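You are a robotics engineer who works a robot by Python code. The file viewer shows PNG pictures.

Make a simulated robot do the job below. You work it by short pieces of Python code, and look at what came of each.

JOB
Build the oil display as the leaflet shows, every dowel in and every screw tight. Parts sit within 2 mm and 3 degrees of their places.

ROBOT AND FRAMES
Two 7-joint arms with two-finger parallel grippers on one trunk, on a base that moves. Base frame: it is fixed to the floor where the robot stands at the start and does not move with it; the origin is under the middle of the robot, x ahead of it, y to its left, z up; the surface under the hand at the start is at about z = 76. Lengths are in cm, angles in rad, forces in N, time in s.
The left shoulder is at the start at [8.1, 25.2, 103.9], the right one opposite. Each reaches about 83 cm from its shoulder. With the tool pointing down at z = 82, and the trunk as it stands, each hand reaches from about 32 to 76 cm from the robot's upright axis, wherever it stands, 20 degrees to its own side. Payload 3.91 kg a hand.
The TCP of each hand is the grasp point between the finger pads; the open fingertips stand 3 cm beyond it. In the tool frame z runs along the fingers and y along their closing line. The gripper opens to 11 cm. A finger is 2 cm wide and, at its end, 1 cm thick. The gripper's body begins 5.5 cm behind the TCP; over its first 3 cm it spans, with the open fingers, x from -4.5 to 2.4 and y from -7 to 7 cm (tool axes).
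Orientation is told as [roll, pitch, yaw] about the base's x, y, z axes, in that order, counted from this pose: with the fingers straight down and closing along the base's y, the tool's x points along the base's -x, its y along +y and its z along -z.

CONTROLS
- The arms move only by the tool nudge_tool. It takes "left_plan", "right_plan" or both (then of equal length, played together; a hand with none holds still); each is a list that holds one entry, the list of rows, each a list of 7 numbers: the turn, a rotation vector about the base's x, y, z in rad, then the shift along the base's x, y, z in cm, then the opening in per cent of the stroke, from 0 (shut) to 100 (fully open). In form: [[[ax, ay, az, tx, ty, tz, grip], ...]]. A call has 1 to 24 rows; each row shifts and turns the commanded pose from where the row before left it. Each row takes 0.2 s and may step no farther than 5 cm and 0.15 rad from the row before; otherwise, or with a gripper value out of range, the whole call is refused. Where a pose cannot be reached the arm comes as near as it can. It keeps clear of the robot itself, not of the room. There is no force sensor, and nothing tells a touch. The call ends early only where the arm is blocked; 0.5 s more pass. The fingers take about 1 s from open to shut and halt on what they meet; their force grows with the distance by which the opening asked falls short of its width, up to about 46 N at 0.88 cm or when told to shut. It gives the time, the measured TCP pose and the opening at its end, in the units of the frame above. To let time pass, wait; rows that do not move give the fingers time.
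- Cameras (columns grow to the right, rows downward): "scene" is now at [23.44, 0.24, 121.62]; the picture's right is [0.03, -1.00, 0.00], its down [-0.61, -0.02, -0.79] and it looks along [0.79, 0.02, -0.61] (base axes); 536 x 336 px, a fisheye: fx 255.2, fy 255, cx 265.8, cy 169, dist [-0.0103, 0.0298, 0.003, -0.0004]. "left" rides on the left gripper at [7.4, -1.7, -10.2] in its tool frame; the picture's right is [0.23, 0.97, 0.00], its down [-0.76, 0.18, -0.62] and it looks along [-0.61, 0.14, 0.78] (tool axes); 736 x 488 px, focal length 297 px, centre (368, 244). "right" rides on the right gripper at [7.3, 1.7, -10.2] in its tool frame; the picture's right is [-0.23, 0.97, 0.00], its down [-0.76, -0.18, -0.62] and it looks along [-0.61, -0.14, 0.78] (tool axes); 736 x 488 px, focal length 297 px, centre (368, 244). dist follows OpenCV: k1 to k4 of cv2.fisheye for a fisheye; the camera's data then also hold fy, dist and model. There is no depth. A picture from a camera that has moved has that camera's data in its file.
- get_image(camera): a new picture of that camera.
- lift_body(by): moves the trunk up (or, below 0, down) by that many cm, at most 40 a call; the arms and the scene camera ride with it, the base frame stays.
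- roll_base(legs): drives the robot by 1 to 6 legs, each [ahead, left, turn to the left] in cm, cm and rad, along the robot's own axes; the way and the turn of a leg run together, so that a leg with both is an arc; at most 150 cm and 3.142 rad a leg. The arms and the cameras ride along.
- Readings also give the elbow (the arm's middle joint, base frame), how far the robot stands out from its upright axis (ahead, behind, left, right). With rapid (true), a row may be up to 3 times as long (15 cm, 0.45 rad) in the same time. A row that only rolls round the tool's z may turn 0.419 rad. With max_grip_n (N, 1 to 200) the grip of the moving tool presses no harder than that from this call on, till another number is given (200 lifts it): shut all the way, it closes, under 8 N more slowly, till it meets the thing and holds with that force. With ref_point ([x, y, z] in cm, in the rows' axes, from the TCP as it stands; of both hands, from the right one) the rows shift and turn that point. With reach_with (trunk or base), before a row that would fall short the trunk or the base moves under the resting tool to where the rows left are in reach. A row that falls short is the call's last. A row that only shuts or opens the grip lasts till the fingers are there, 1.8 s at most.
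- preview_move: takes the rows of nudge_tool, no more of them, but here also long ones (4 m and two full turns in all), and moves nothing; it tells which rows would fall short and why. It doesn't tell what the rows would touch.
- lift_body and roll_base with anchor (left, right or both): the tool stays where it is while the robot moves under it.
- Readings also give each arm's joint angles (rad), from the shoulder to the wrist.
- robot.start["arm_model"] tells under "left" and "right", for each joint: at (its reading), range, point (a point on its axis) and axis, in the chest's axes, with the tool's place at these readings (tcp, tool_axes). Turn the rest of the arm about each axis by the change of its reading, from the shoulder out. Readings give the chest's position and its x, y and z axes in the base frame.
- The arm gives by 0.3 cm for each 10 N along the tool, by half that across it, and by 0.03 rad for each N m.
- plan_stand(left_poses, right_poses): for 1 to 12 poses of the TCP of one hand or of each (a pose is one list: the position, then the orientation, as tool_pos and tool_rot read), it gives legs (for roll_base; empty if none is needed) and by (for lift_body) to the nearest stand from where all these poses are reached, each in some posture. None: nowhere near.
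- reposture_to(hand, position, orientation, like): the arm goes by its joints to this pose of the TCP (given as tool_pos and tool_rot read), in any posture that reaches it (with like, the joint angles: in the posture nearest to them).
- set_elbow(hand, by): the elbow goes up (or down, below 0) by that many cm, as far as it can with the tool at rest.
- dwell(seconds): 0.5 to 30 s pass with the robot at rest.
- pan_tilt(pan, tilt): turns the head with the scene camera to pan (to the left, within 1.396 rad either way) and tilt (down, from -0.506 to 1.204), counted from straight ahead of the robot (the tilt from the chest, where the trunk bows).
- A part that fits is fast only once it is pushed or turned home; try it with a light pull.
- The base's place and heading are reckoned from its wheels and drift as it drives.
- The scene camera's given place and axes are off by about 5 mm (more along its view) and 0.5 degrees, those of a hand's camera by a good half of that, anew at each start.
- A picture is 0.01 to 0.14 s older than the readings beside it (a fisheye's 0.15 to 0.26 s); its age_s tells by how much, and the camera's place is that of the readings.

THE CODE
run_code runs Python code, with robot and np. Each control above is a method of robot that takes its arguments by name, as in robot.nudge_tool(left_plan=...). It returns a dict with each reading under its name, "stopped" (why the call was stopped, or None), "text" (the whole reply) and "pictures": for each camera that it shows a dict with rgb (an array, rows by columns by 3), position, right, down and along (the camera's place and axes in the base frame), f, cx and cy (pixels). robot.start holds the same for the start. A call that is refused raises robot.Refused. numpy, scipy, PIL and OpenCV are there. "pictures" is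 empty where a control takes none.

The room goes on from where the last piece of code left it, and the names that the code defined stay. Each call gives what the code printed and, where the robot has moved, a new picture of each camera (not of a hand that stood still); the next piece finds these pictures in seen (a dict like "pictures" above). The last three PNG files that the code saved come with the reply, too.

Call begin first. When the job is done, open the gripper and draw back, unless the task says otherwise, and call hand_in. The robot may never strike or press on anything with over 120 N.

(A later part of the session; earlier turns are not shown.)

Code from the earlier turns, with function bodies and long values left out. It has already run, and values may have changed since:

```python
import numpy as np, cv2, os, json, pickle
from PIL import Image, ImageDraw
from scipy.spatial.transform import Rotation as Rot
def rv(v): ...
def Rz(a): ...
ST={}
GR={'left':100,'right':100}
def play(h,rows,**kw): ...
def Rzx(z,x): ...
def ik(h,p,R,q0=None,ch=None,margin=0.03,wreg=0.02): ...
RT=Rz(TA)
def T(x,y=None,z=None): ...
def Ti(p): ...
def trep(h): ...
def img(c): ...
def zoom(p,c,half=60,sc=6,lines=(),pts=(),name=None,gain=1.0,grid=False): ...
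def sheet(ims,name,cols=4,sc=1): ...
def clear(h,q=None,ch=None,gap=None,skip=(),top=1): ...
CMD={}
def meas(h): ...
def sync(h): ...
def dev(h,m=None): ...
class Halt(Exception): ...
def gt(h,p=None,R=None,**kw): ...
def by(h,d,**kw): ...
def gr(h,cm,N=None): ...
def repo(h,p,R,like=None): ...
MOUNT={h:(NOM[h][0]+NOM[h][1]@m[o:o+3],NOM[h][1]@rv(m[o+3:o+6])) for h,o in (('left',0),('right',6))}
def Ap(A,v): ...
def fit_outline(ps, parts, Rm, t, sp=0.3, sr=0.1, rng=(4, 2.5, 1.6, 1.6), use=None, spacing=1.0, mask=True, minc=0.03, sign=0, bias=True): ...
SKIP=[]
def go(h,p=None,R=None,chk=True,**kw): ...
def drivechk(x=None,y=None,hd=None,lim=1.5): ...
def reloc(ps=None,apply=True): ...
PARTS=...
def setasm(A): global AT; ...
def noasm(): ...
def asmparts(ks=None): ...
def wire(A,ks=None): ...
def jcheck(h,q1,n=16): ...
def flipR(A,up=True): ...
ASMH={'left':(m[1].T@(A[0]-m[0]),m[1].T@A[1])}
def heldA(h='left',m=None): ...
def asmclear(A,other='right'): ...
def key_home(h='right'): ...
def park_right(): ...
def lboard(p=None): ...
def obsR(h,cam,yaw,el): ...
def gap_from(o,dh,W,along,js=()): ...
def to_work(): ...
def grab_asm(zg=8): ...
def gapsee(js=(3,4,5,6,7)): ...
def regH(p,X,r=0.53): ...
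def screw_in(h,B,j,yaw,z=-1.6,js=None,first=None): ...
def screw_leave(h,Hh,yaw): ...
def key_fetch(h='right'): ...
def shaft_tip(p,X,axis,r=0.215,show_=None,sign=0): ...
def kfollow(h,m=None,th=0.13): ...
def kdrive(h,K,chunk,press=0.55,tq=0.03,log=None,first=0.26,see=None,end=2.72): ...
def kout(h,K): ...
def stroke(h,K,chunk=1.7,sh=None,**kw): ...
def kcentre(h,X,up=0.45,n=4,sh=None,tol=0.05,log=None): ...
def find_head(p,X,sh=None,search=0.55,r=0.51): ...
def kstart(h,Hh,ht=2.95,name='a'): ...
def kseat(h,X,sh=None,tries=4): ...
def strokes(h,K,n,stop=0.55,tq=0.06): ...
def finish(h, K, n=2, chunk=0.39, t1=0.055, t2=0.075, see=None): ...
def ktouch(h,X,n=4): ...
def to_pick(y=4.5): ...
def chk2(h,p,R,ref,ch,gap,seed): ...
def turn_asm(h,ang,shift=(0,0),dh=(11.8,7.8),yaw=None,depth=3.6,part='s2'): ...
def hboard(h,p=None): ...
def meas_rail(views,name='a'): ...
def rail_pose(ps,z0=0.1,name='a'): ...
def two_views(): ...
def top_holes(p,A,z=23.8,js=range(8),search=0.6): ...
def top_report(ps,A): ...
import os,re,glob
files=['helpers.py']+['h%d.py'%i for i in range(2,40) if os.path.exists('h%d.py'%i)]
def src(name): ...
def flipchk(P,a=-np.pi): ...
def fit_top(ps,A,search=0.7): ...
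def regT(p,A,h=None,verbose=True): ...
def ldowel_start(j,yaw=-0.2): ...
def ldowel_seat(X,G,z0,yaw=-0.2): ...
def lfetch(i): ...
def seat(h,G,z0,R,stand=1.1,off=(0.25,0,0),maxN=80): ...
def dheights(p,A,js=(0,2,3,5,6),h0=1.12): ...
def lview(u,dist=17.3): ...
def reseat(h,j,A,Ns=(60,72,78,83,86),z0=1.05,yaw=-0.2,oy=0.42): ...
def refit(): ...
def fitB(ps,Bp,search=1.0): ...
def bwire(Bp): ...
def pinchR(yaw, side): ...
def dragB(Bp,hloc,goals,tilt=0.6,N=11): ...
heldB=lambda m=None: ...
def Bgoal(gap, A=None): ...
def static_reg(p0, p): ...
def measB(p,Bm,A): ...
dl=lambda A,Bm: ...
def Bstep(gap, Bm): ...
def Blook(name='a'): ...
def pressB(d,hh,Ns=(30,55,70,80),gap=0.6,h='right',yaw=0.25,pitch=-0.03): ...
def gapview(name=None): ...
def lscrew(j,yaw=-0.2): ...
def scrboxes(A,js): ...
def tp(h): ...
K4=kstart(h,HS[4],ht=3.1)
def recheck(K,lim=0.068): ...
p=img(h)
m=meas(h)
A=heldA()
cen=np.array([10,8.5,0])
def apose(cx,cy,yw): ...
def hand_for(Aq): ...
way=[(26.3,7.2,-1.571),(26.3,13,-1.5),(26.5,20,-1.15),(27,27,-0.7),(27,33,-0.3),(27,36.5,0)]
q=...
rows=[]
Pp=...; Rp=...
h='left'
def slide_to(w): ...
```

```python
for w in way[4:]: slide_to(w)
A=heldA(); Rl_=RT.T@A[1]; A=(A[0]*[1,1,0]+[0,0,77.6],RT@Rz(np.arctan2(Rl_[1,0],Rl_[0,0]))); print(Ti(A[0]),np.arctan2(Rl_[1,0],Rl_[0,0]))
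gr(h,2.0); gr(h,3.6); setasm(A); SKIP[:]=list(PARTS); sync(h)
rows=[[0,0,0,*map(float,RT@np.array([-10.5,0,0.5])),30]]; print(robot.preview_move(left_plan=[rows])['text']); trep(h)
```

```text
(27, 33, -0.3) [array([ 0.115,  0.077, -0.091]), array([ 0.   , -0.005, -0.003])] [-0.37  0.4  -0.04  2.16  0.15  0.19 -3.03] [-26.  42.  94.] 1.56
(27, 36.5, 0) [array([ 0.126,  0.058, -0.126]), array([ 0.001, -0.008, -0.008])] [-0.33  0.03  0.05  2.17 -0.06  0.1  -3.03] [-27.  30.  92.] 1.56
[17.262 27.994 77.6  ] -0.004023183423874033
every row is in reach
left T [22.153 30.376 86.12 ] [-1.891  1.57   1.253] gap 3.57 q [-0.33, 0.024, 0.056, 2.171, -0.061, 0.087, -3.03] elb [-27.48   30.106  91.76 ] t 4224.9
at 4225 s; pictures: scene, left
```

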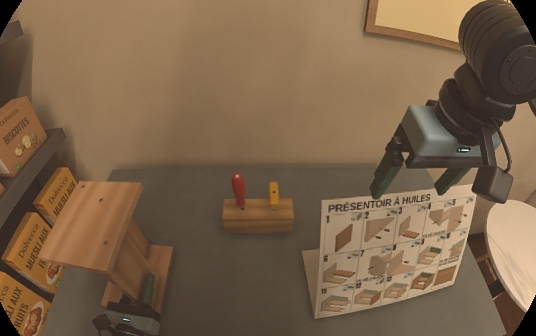

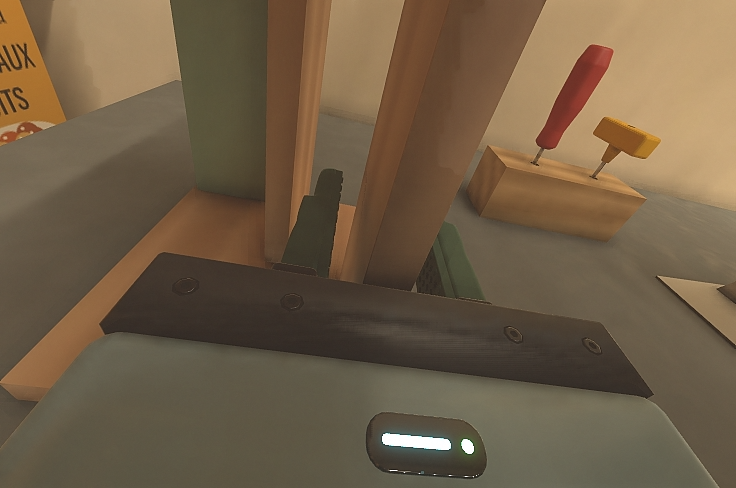

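```python
by(h,[-10.5,0,0.5],step=2); SKIP[:]=[]; trep(h); At=(Ti(A[0]),RT.T@A[1])
drivechk(-38,3.4); reloc(); A=(T(At[0]),RT@At[1]); setasm(A); trep(h)
def tipA(A,th,dz=0):
    pv=Ap(A,[0,0,-1.6]); R=rv(A[1][:,0]*th); return (pv+R@(A[0]-pv)+[0,0,dz],R@A[1])
GRIP=np.array([4.6,10.5,24.6])
def gripB(Aq,back=0): return Ap(Aq,GRIP-[back,0,0]),Rzx(Aq[1][:,0],Aq[1][:,1])
for seed in ([1.2,1.1,-1.9,2.1,-1.1,-1.5,0.6],[1.0,0.6,-1.0,2.1,-0.5,-0.8,0],ST['left_joint angles']):
    q=seed; print('seed')
    for th,bk in [(0,10),(0,0),(0.4,0),(0.8,0),(1.2,0),(1.571,0),(1.571,10)]:
        P,R=gripB(tipA(A,th),bk); q,e=ik(h,P,R,q); print('  ',th,Ti(P).round(1),q.round(2),round(e,2),clear(h,q,skip=PARTS))
```

```text
left T [11.444 30.345 86.71 ] [-1.839  1.569  1.303] gap 3.57 q [-0.661, -0.105, 0.127, 2.264, -0.386, 0.361, -2.726] elb [-35.349  25.671  99.33 ] t 4226.6
base (array([-38.213,   3.46 ]), np.float64(-0.020268289873426826)) took 2.3
reloc [ 0.13  -0.173  0.002] 517 med 0.2
left T [-13.055  30.717  86.64 ] [-1.807  1.568  1.334] gap 3.57 q [-0.66, -0.106, 0.126, 2.264, -0.386, 0.361, -2.726] elb [-59.756  26.326  99.52 ] t 4228.9
seed
   0 [ 11.9  38.5 102.2] [ 1.49  1.38 -1.72  2.27 -0.7  -1.05  0.44] 0.0 (8.2, 'store', 'upper')
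   0 [ 21.9  38.5 102.2] [ 1.58  1.18 -1.68  1.94 -0.59 -0.9   0.45] 0.0 (10.9, 'store', 'upper')
   0.4 [ 21.9  27.4 104.2] [ 1.7   0.93 -1.77  2.02 -0.42 -1.18 -0.1 ] 0.0 (15.6, 'store', 'upper')
   0.8 [ 21.8  16.5 101.8] [ 1.71  0.6  -1.84  1.91 -0.37 -1.41 -0.49] 0.0 (17.7, 'table', 'body')
   1.2 [21.8  7.4 95.3] [ 1.61  0.29 -1.91  1.63 -0.4  -1.49 -0.81] 0.0 (12.4, 'table', 'body')
   1.571 [21.8  1.8 86.5] [ 1.48  0.04 -2.02  1.24 -0.42 -1.44 -1.01] 0.0 (4.5, 'table', 'wrist')
   1.571 [11.8  1.8 86.5] [ 1.43  0.09 -2.07  1.56 -0.47 -1.74 -1.09] 0.0 (5.4, 'table', 'body')
seed
   0 [ 11.9  38.5 102.2] [ 0.49  1.27 -0.61  2.27 -0.65 -0.88  0.19] 0.0 (9.0, 'store', 'upper')
   0 [ 21.9  38.5 102.2] [ 0.78  1.01 -0.66  1.94 -0.49 -0.68 -0.05] 0.0 (13.1, 'store', 'upper')
   0.4 [ 21.9  27.4 104.2] [ 1.    0.82 -0.9   2.02 -0.45 -0.97 -0.6 ] 0.0 (17.7, 'store', 'upper')
   0.8 [ 21.8  16.5 101.8] [ 1.12  0.56 -1.12  1.91 -0.58 -1.16 -0.98] 0.0 (17.6, 'table', 'elbow')
   1.2 [21.8  7.4 95.3] [ 1.14  0.31 -1.29  1.63 -0.74 -1.22 -1.23] 0.0 (12.4, 'table', 'body')
   1.571 [21.8  1.8 86.5] [ 1.12  0.1  -1.45  1.24 -0.86 -1.21 -1.33] 0.0 (4.3, 'table', 'wrist')
   1.571 [11.8  1.8 86.5] [ 1.    0.18 -1.51  1.56 -0.94 -1.43 -1.45] 0.0 (5.4, 'table', 'body')
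seed
   0 [ 11.9  38.5 102.2] [ 0.28  0.11  0.31  2.27  0.46 -0.67 -1.81] 0.0 (18.6, 'table', 'body')
   0 [ 21.9  38.5 102.2] [ 0.55  0.14  0.22  1.94  0.39 -0.61 -1.8 ] 0.0 (15.5, 'table', 'fore')
   0.4 [ 21.9  27.4 104.2] [ 0.58 -0.03  0.    2.02 -0.04 -0.67 -1.97] 0.0 (15.7, 'table', 'elbow')
   0.8 [ 21.8  16.5 101.8] [ 0.55 -0.2  -0.2   1.91 -0.47 -0.58 -2.13] 0.0 (15.4, 'table', 'fore')
   1.2 [21.8  7.4 95.3] [ 0.51 -0.35 -0.28  1.63 -1.06 -0.4  -2.05] 0.0 (11.6, 'table', 'fore')
   1.571 [21.8  1.8 86.5] [ 0.62 -0.24 -0.53  1.24 -1.61 -0.59 -1.6 ] 0.0 (4.2, 'table', 'wrist')
   1.571 [11.8  1.8 86.5] [ 0.34 -0.19 -0.63  1.56 -1.63 -0.64 -1.71] 0.0 (5.4, 'table', 'body')
at 4229 s; pictures: scene, right, left
```

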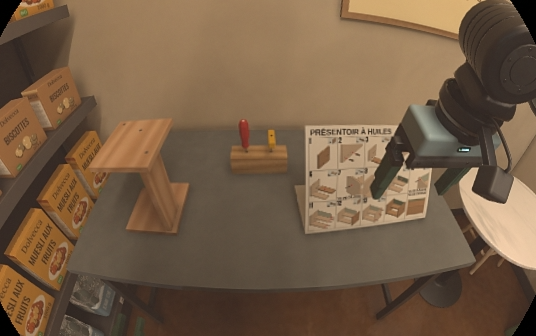

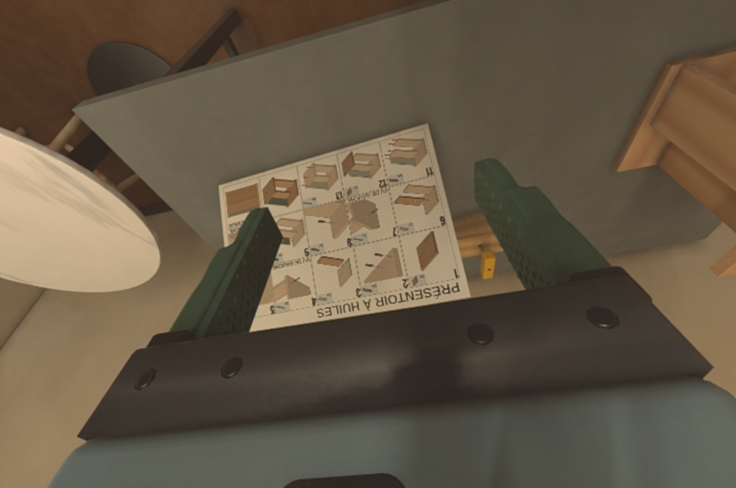

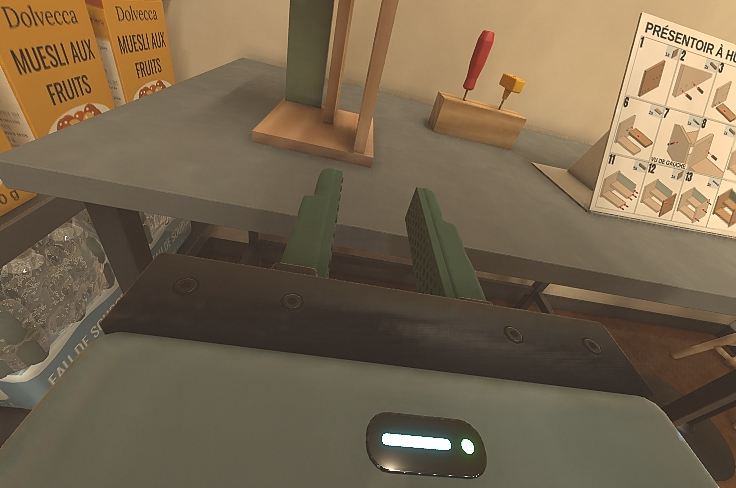

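```python
h='left'; gt(h,[2,33,92],step=3); P,R=gripB(A,12); q,e=ik(h,P,R,[1.0,1.3,-1.2,2.3,-0.7,-1.0,0.3]); c=jcheck(h,q); print(q.round(2),e,c)
if c[0]<3 or e>0.1: raise Halt()
gr(h,4.0); repo(h,P,R,like=q); trep(h); p=img(h); pr=img('right')
F=fit_outline([p],asmparts(),A[1],A[0],sp=[0.3,0.3,0.02],sr=[0.002,0.002,0.01],spacing=1.5,rng=(5,3,2,1.6)); print(F['x'].round(3),F['n'],F['med'])
zoom(p,[300,150],(300,150),2,wire((F['t'],F['R'])),gain=1.3,name='a')
```

```text
[ 0.97  1.42 -1.21  2.32 -0.73 -1.02  0.38] 4.827731673581262e-06 (4.0, 'B', 'finger', np.float64(0.87))
left T [  9.939  38.432 102.34 ] [ 1.57  -0.001 -1.571] gap 3.98 q [0.935, 1.417, -1.161, 2.33, -0.717, -1.018, 0.374] elb [-27.205  61.486 113.32 ] t 4235.7
[ 0.412  0.244  0.135 -0.    -0.001 -0.005 -0.319] [1050] 0.11795955546428115
at 4236 s; pictures: scene, left, a.png
```

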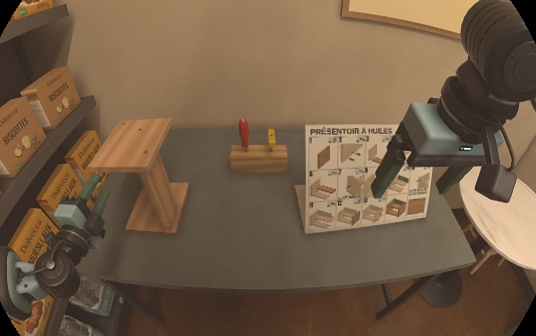

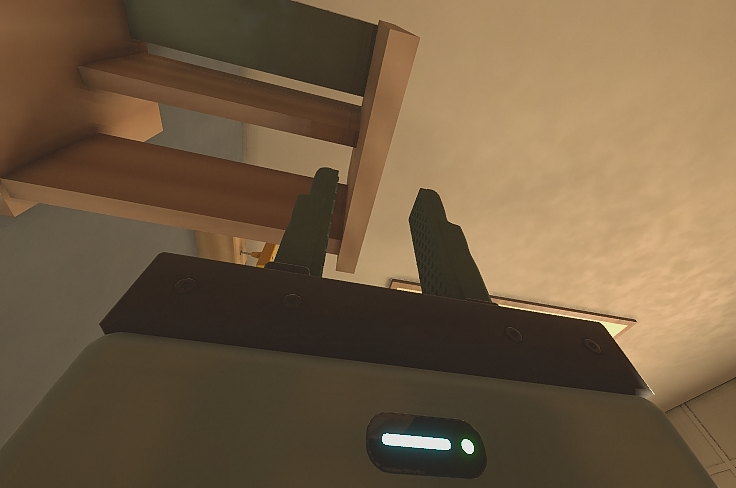

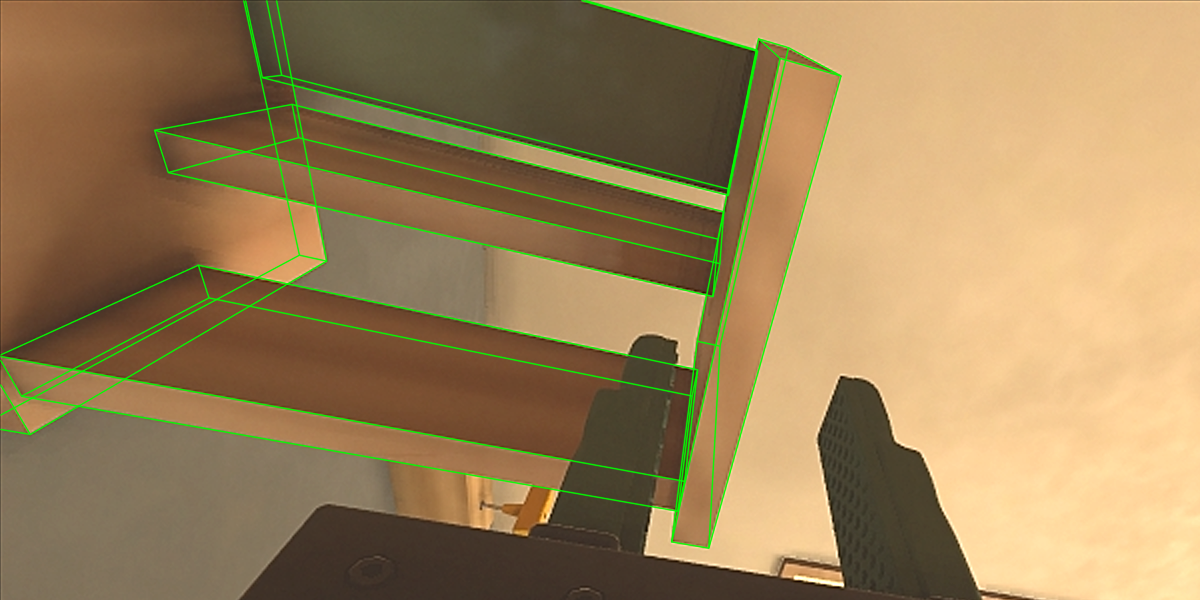

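```python
h='left'; Rl_=RT.T@F['R']; A=(F['t']*[1,1,0]+[0,0,77.6],RT@Rz(np.arctan2(Rl_[1,0],Rl_[0,0]))); setasm(A); SKIP[:]=['B']
P,R=gripB(A,7); go(h,P,R); P,R=gripB(A); go(h,P,R,step=1.5); gr(h,2.2,N=200); w=gr(h,0); m=meas(h); print('gap',w,dev(h,m))
A0=A; ASMH[h]=(m[1].T@(A[0]-m[0]),m[1].T@A[1]); noasm(); SKIP[:]=[]
pv=Ap(A0,[10,0,-1.6]); P0,R0=CMD[h]; P0=P0.copy(); TH_=[0.0]
def tip_to(th,dz=-0.05,st=0.04):
    n=int(np.ceil(abs(th-TH_[0])/st)); rows=[]; Pp,Rp=CMD[h]
    for a in np.linspace(TH_[0],th,n+1)[1:]:
        Rr=rv(A0[1][:,0]*a); P=pv+Rr@(P0-pv)+[0,0,dz]; R=Rr@R0
        rows.append([*map(float,Rot.from_matrix(R@Rp.T).as_rotvec()),*map(float,P-Pp),float(GR[h])]); Pp,Rp=P,R
    r=play(h,rows); CMD[h]=(Pp,Rp); TH_[0]=th; m=meas(h); Aq=heldA(h,m)
    print('th %.2f'%th,[np.round(x,3) for x in dev(h,m)],'gap',ST['left_finger_gap'],'pivot ends',Ti(Ap(Aq,[0,0,-1.6])).round(2),Ti(Ap(Aq,[20,0,-1.6])).round(2),np.round(ST['left_joint angles'],2))
    if r.get('stopped') or 'short' in r['text']: print(r['text'][:300]); raise Halt()
tip_to(0.15); tip_to(0.5); p=img(h); zoom(p,[300,200],(300,200),1.6,wire(heldA(),['A','s2','rail']),gain=1.3,name='a')
```

```text
gap 1.58 (array([ 0.144, -0.023,  0.054]), array([-0.   , -0.001, -0.001]))
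th 0.15 [array([-3.861, -2.1  , -2.646]), array([ 0.739, -0.386, -0.807])] gap 1.58 pivot ends [27.86 45.54 76.99] [40.64 30.17 77.65] [ 1.18  1.07 -1.15  1.98 -0.49 -0.87 -0.02]
th 0.50 [array([-3.866, -0.945, -3.179]), array([ 0.746, -0.089, -0.901])] gap 1.58 pivot ends [28.09 44.21 83.03] [40.69 29.4  78.34] [ 1.3   0.86 -1.28  2.   -0.46 -1.1  -0.48]
at 4243 s; pictures: scene, left, a.png
```

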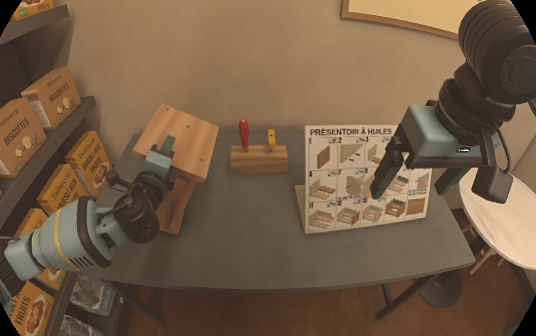

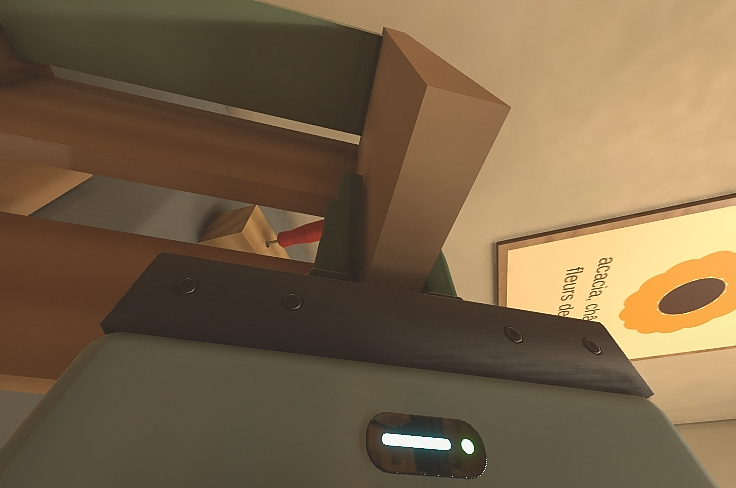

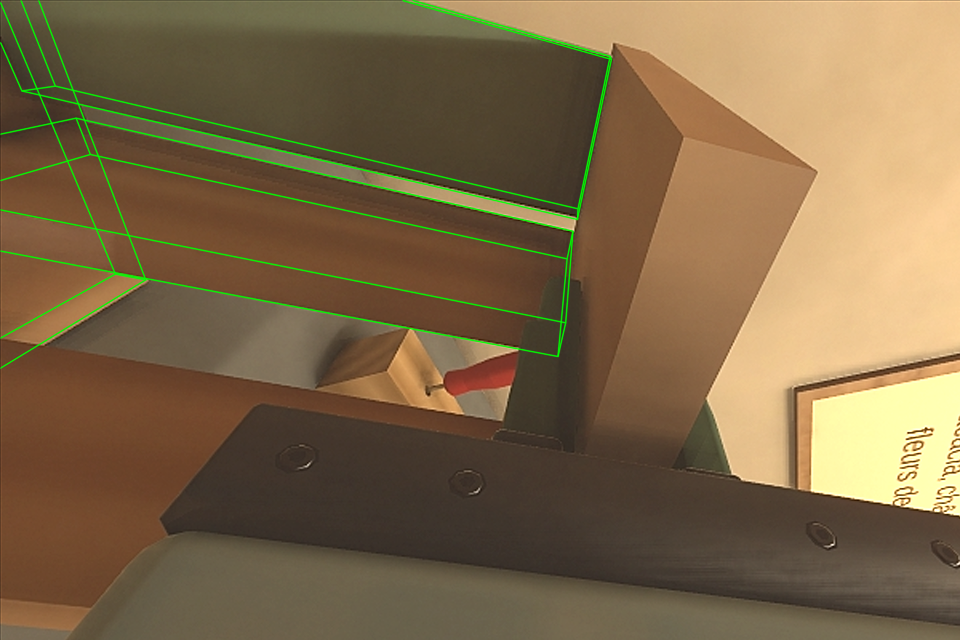

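```python
for fn in files:
    for l in open(fn):
        if re.search(r'(^|[;\s])(R0|P0|A0|pv|Rr)\s*=',l) and not l.startswith(' '): print(fn,l[:160].rstrip())
        elif re.search(r'\bR0\b',l): print('  use',fn,l[:140].rstrip())
```

```text
helpers.py R0=np.diag([-1.,1,-1])
  use helpers.py def rpy2R(r): return Rot.from_euler('xyz',r).as_matrix()@R0
  use helpers.py def R2rpy(R): return Rot.from_matrix(R@R0.T).as_euler('xyz')
at 4243 s; pictures: none, as the robot has not moved
```

```python
RG0=R0.copy(); R0=np.diag([-1.,1,-1])
def tip_to(th,dz=-0.05,st=0.04):
    n=int(np.ceil(abs(th-TH_[0])/st)); rows=[]; Pp,Rp=CMD[h]
    for a in np.linspace(TH_[0],th,n+1)[1:]:
        Rr=rv(A0[1][:,0]*a); P=pv+Rr@(P0-pv)+[0,0,dz]; R=Rr@RG0
        rows.append([*map(float,Rot.from_matrix(R@Rp.T).as_rotvec()),*map(float,P-Pp),float(GR[h])]); Pp,Rp=P,R
    r=play(h,rows); CMD[h]=(Pp,Rp); TH_[0]=th; tip_rep()
    if r.get('stopped') or 'short' in r['text']: print(r['text'][:300]); raise Halt()
def tip_rep():
    m=meas(h); Aq=heldA(h,m)
    print('th %.2f'%TH_[0],[np.round(x,3) for x in dev(h,m)],'gap',ST['left_finger_gap'],'pivot ends',Ti(Ap(Aq,[0,0,-1.6])).round(2),Ti(Ap(Aq,[20,0,-1.6])).round(2),np.round(ST['left_joint angles'],2))
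tip_rep(); trep('left'); trep('right')
```

```text
th 0.50 [array([0.144, 0.018, 0.061]), array([ 0.001,  0.   , -0.008])] gap 1.58 pivot ends [17.67 28.36 75.98] [37.67 28.05 75.96] [ 1.3   0.86 -1.28  2.   -0.46 -1.1  -0.48]
left T [ 22.281  24.773 104.04 ] [ 1.57   0.5   -1.589] gap 1.58 q [1.299, 0.855, -1.283, 2.0, -0.457, -1.096, -0.48] elb [-12.601  51.623 105.74 ] t 4242.6
right T [ -0.701 -16.657 116.95 ] [-0.003 -0.199  0.003] gap 9.82 q [2.658, 0.85, -1.833, 2.203, 1.936, -1.489, 1.265] elb [-16.566 -45.252 134.86 ] t 4242.6
at 4243 s; pictures: none, as the robot has not moved
```

```python
for th in (0.85,1.2,1.48):
    tip_to(th); e,er=dev(h)
    if np.linalg.norm(e)>0.6 or np.linalg.norm(er)>0.04: raise Halt()
p=img(h); zoom(p,[368,200],(368,200),1.4,wire(heldA(),['A','s2','rail']),gain=1.3,name='a')
```

```text
th 0.85 [array([ 0.162, -0.057, -0.034]), array([ 0.005,  0.   , -0.005])] gap 1.58 pivot ends [17.74 28.38 75.96] [37.74 28.12 75.96] [ 1.36  0.59 -1.44  1.88 -0.52 -1.28 -0.81]
th 1.20 [array([ 0.205, -0.058, -0.042]), array([ 0.006,  0.   , -0.001])] gap 1.58 pivot ends [17.75 28.35 76.03] [37.74 28.17 76.03] [ 1.36  0.34 -1.59  1.63 -0.59 -1.35 -1.03]
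th 1.48 [array([0.108, 0.077, 0.125]), array([0.003, 0.   , 0.001])] gap 1.58 pivot ends [17.6  28.41 76.17] [37.6  28.26 76.18] [ 1.33  0.16 -1.7   1.34 -0.63 -1.35 -1.15]
at 4249 s; pictures: scene, left, a.png
```

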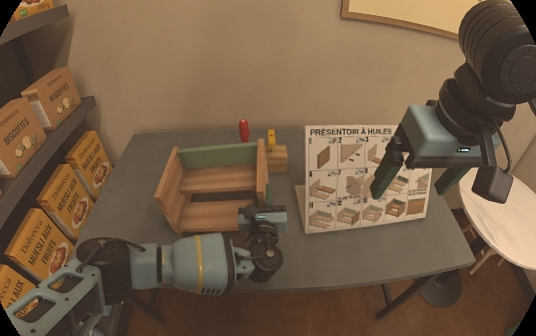

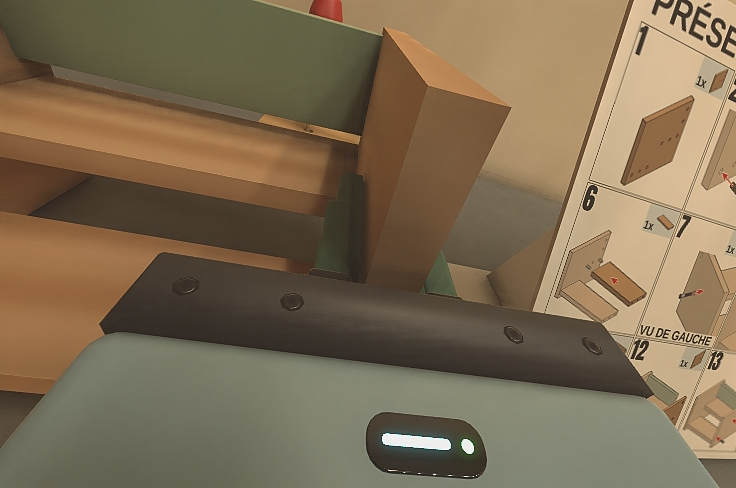

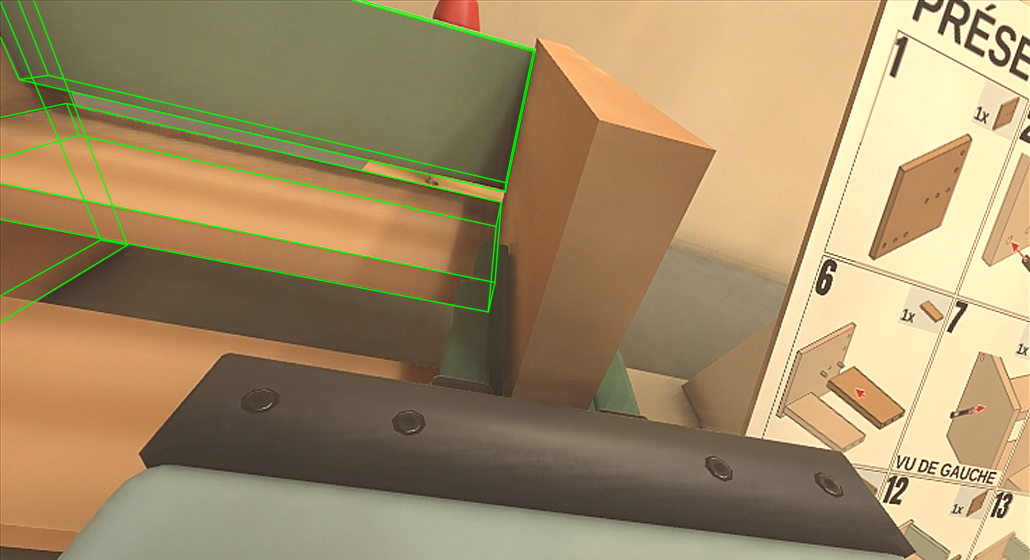

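```python
tip_to(1.545,st=0.022); tip_to(1.571,st=0.009); tip_to(1.578,dz=-0.12,st=0.007)
Aq=heldA(); print([Ti(Ap(Aq,x)).round(2) for x in ([0,0,25.4],[20,0,25.4])])
```

```text
th 1.54 [array([ 0.177,  0.035, -0.101]), array([ 0.009,  0.   , -0.001])] gap 1.58 pivot ends [17.73 28.43 76.1 ] [37.73 28.24 76.11] [ 1.31  0.12 -1.73  1.26 -0.65 -1.34 -1.17]
th 1.57 [array([0.148, 0.105, 0.094]), array([ 0.   ,  0.001, -0.   ])] gap 1.58 pivot ends [17.67 28.4  76.08] [37.67 28.23 76.08] [ 1.31  0.1  -1.74  1.23 -0.65 -1.33 -1.18]
th 1.58 [array([0.146, 0.16 , 0.346]), array([-0.007,  0.001, -0.003])] gap 1.58 pivot ends [17.72 28.39 76.08] [37.72 28.18 76.07] [ 1.31  0.1  -1.74  1.23 -0.65 -1.33 -1.18]
[array([17.43,  1.39, 76.06]), array([37.43,  1.18, 76.05])]
at 4251 s; pictures: scene, left
```

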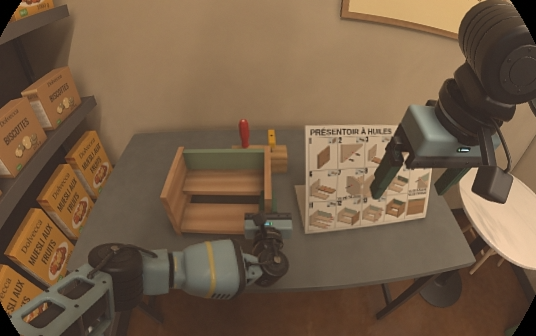

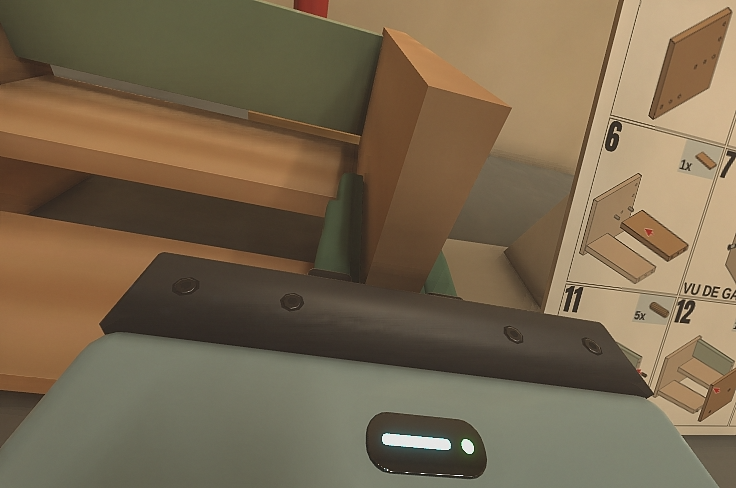

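```python
h='left'; by(h,[0,0,0.28],free=False,chk=False); AU=heldA(); gr(h,2.2); gr(h,4.0); sync(h)
Rl_=RT.T@AU[1]; AU=(AU[0]*[1,1,0]+[0,0,76.0],RT@Rz(np.arctan2(Rl_[1,0],Rl_[0,0]))@rv(np.array([np.pi/2,0,0]))); setasm(AU); SKIP[:]=['B']
by(h,[-10.5,0,1.0],step=2); SKIP[:]=[]; gt(h,[8,14,92]); p=img(h); trep(h)
F=fit_outline([p],asmparts(),AU[1],AU[0],sp=[0.3,0.05,0.3],sr=[0.003,0.01,0.003],spacing=1.5,rng=(4,2.5,1.6,1.6)); print(F['x'].round(3),F['n'],F['med']); AU=(F['t'],F['R'])
zoom(p,[368,130],(300,130),2.2,wire(AU),gain=1.2,name='a'); zoom(p,[368,130],(300,130),2.2,gain=1.2,name='b')
```

```text
left T [ 8.099 13.859 92.14 ] [-1.585  1.562  1.546] gap 4.01 q [1.306, 0.565, -1.859, 2.065, -0.754, -1.688, -1.342] elb [ -8.86   43.708 101.16 ] t 4255.9
[-0.063  0.093  0.144  0.     0.    -0.    -0.19 ] [835] 0.1584774815101832
at 4256 s; pictures: scene, left, a.png, b.png
```

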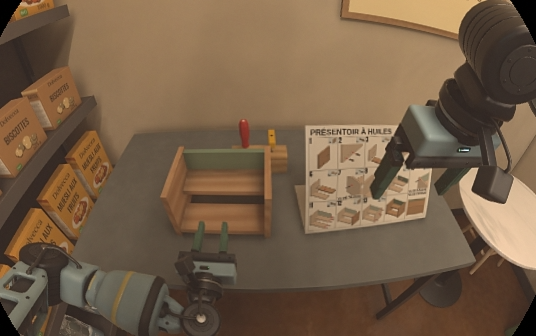

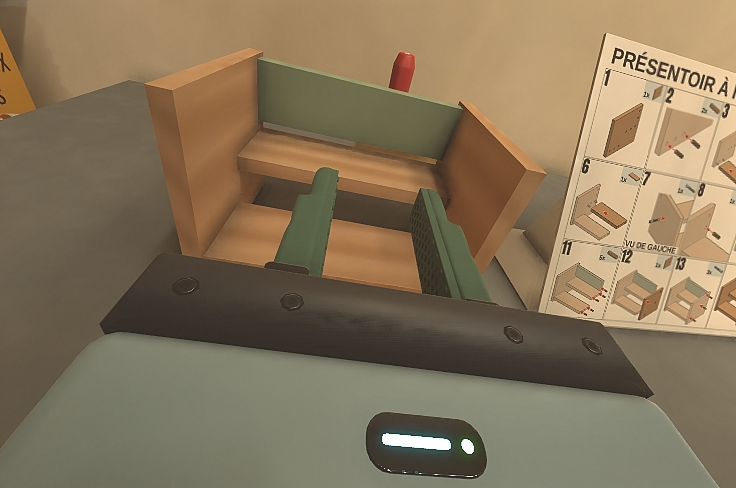

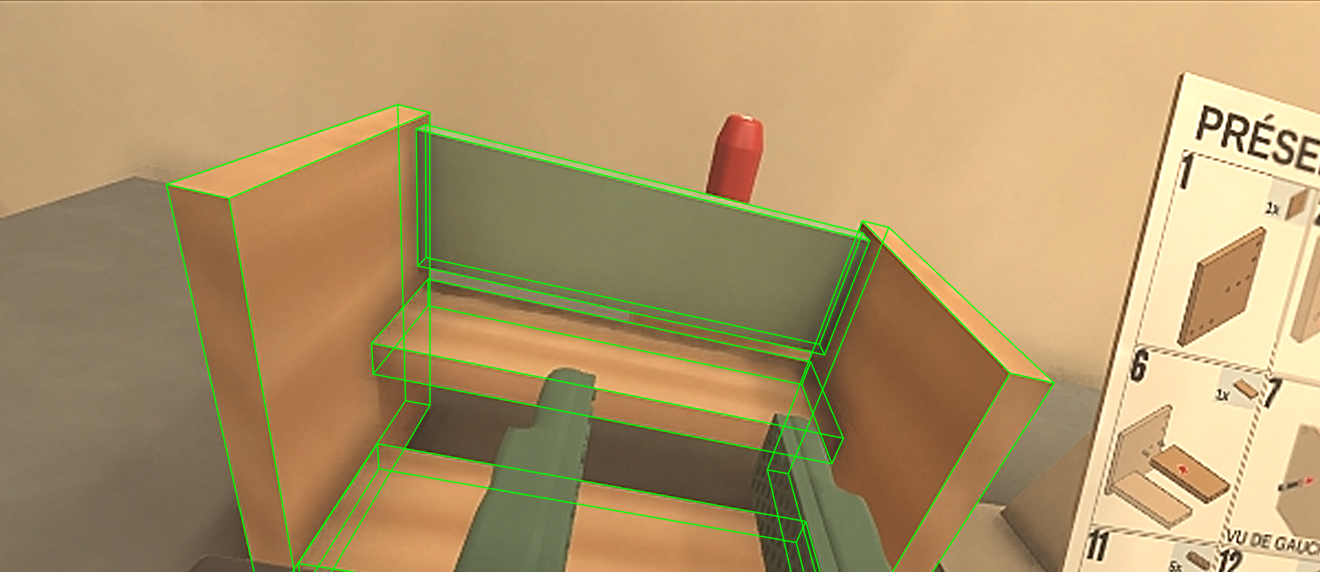

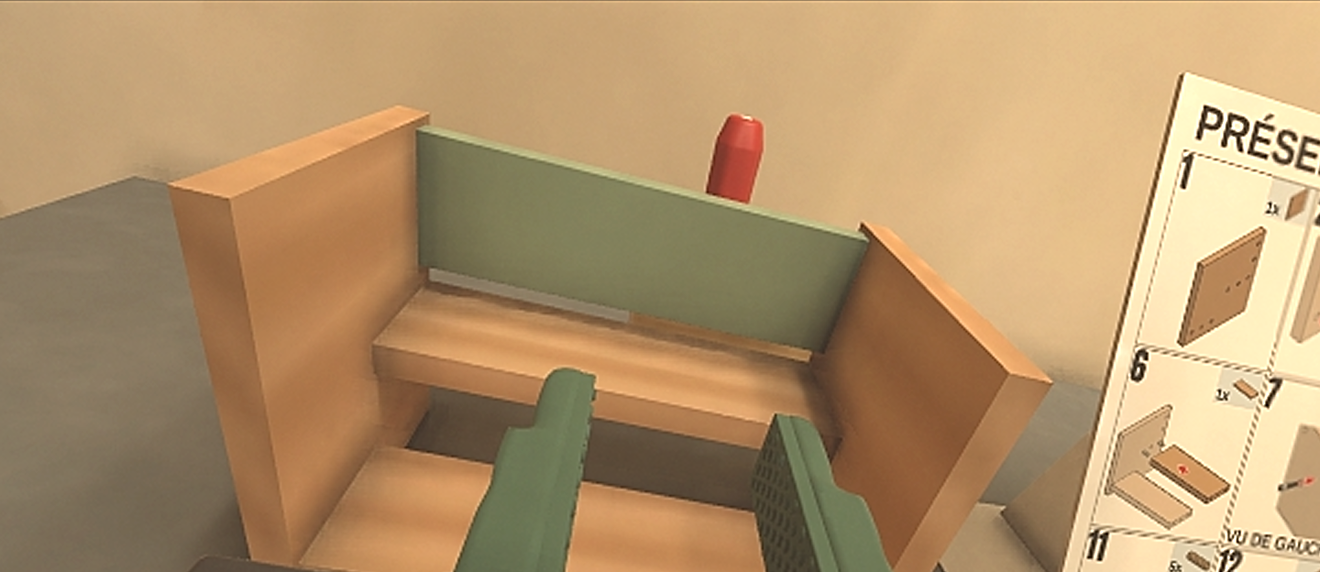

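```python
h='left'; setasm(AU); sh=[]
for zf,off in ((0,0.35),(23.8,-0.35)):
    cam=Ap(AU,[-17,20,zf+off]); R=CMD[h][1]; go(h,cam-R@MOUNT[h][0],R); p=img(h)
    sh.append(zoom(p,Ap(AU,[11,9,zf]),(60,105),4.5,gain=1.3))
sheet(sh,'a',cols=2)
```

```text
at 4259 s; pictures: scene, left, a.png
```

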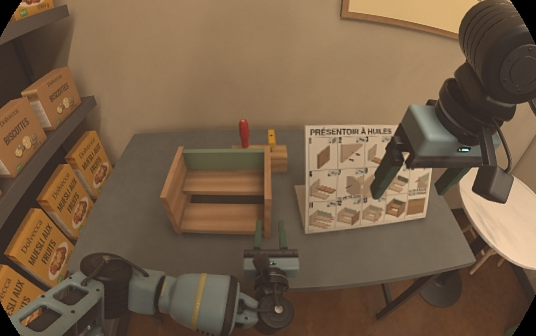

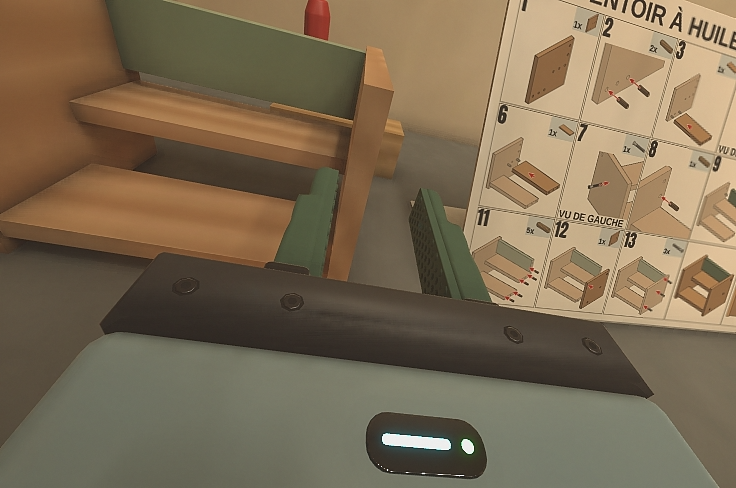

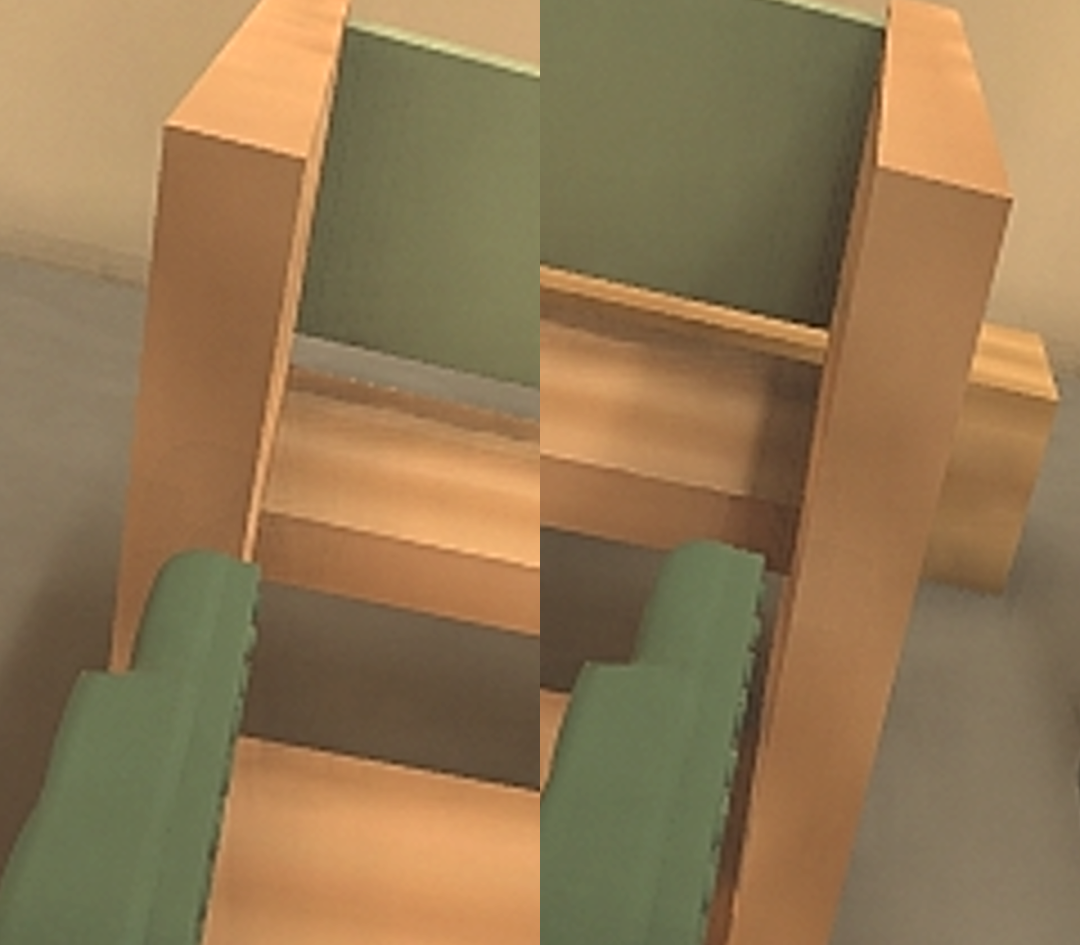

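```python
h='left'; gt(h,[3,10,96]); gt(h,[0,24,97]); gr(h,9.8); robot.dwell(seconds=2); ps=img('scene')
a=cv2.resize(robot.start['pictures']['scene']['rgb'],None,fx=2,fy=2,interpolation=cv2.INTER_CUBIC); b=cv2.resize(ps['rgb'],None,fx=2,fy=2,interpolation=cv2.INTER_CUBIC)
Image.fromarray(np.vstack([a,b])).save('a.png'); print(clear('left'),clear('right'),ST['left_finger_gap'],ST['right_finger_gap'])
```

```text
(14.5, 'store', 'upper') (29.9, 'B', 'finger') 9.81 9.82
at 4264 s; pictures: scene, left, a.png
```

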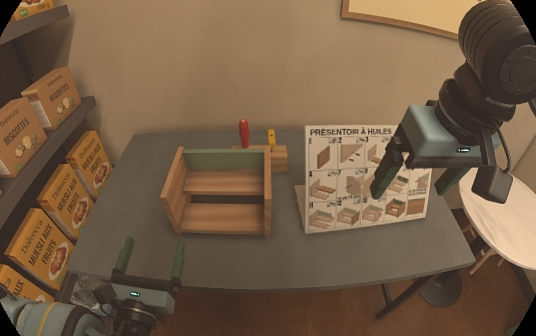

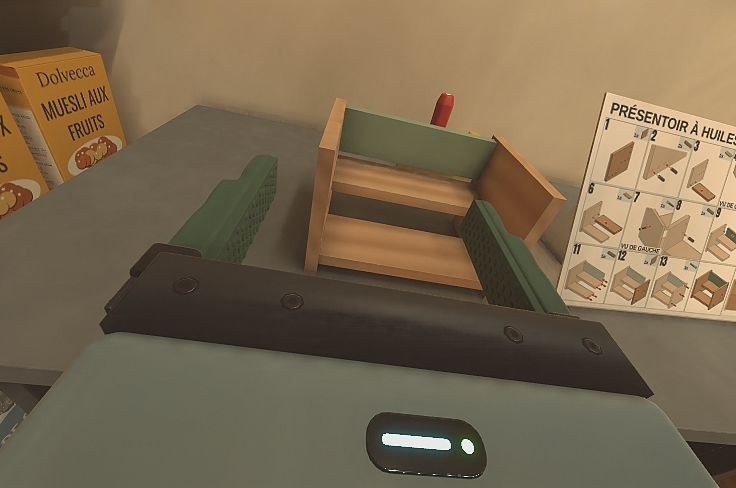

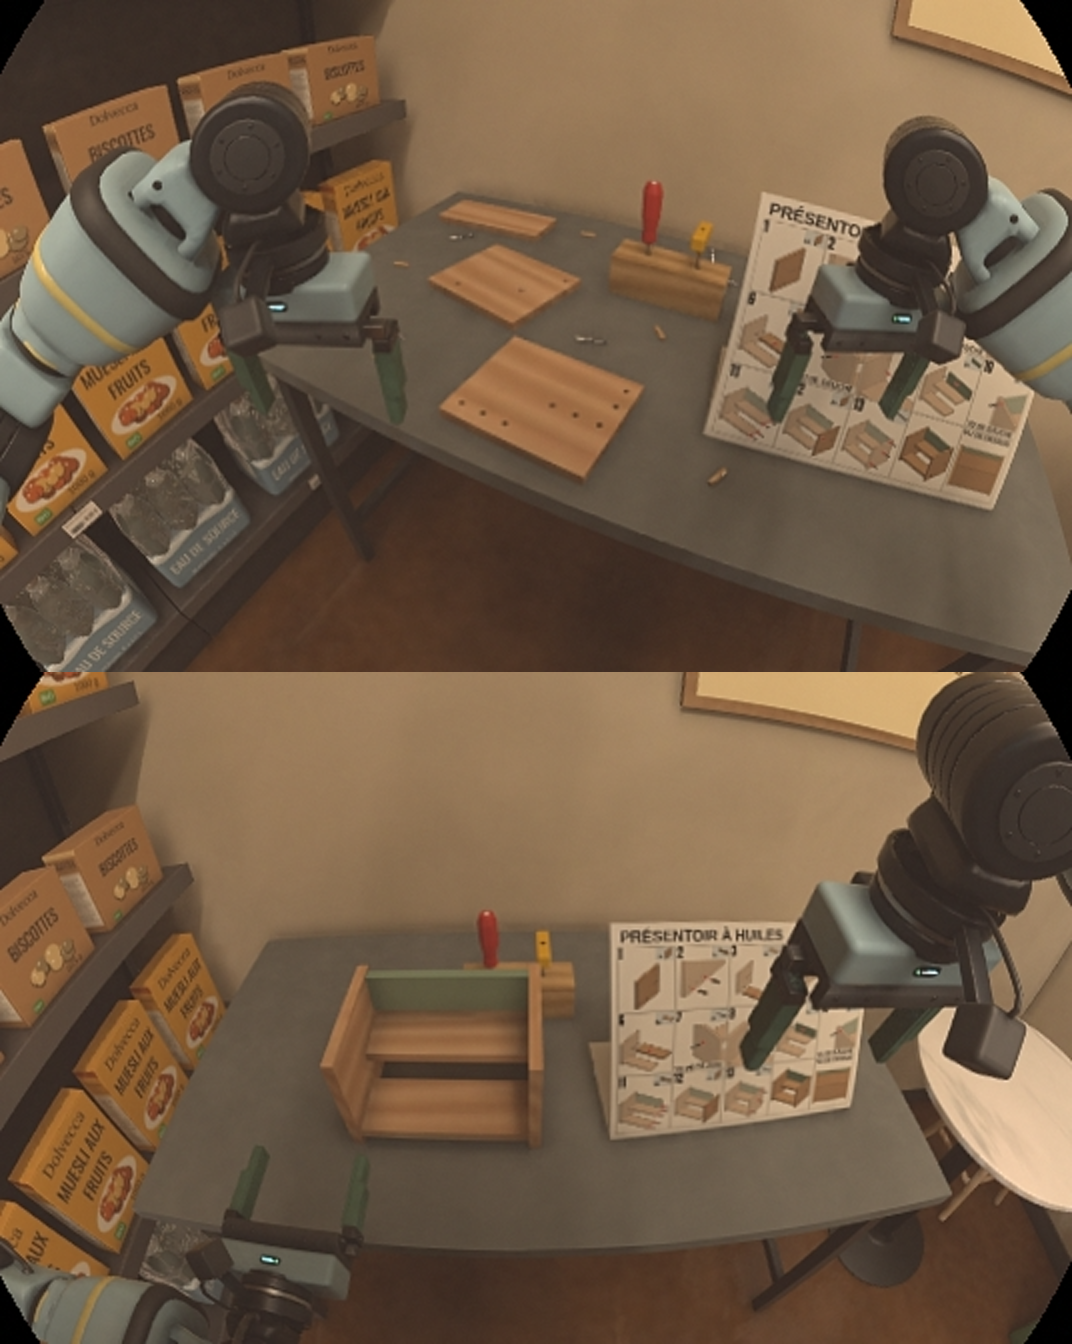

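Request:
hand_in()

```text
Handed in.
```

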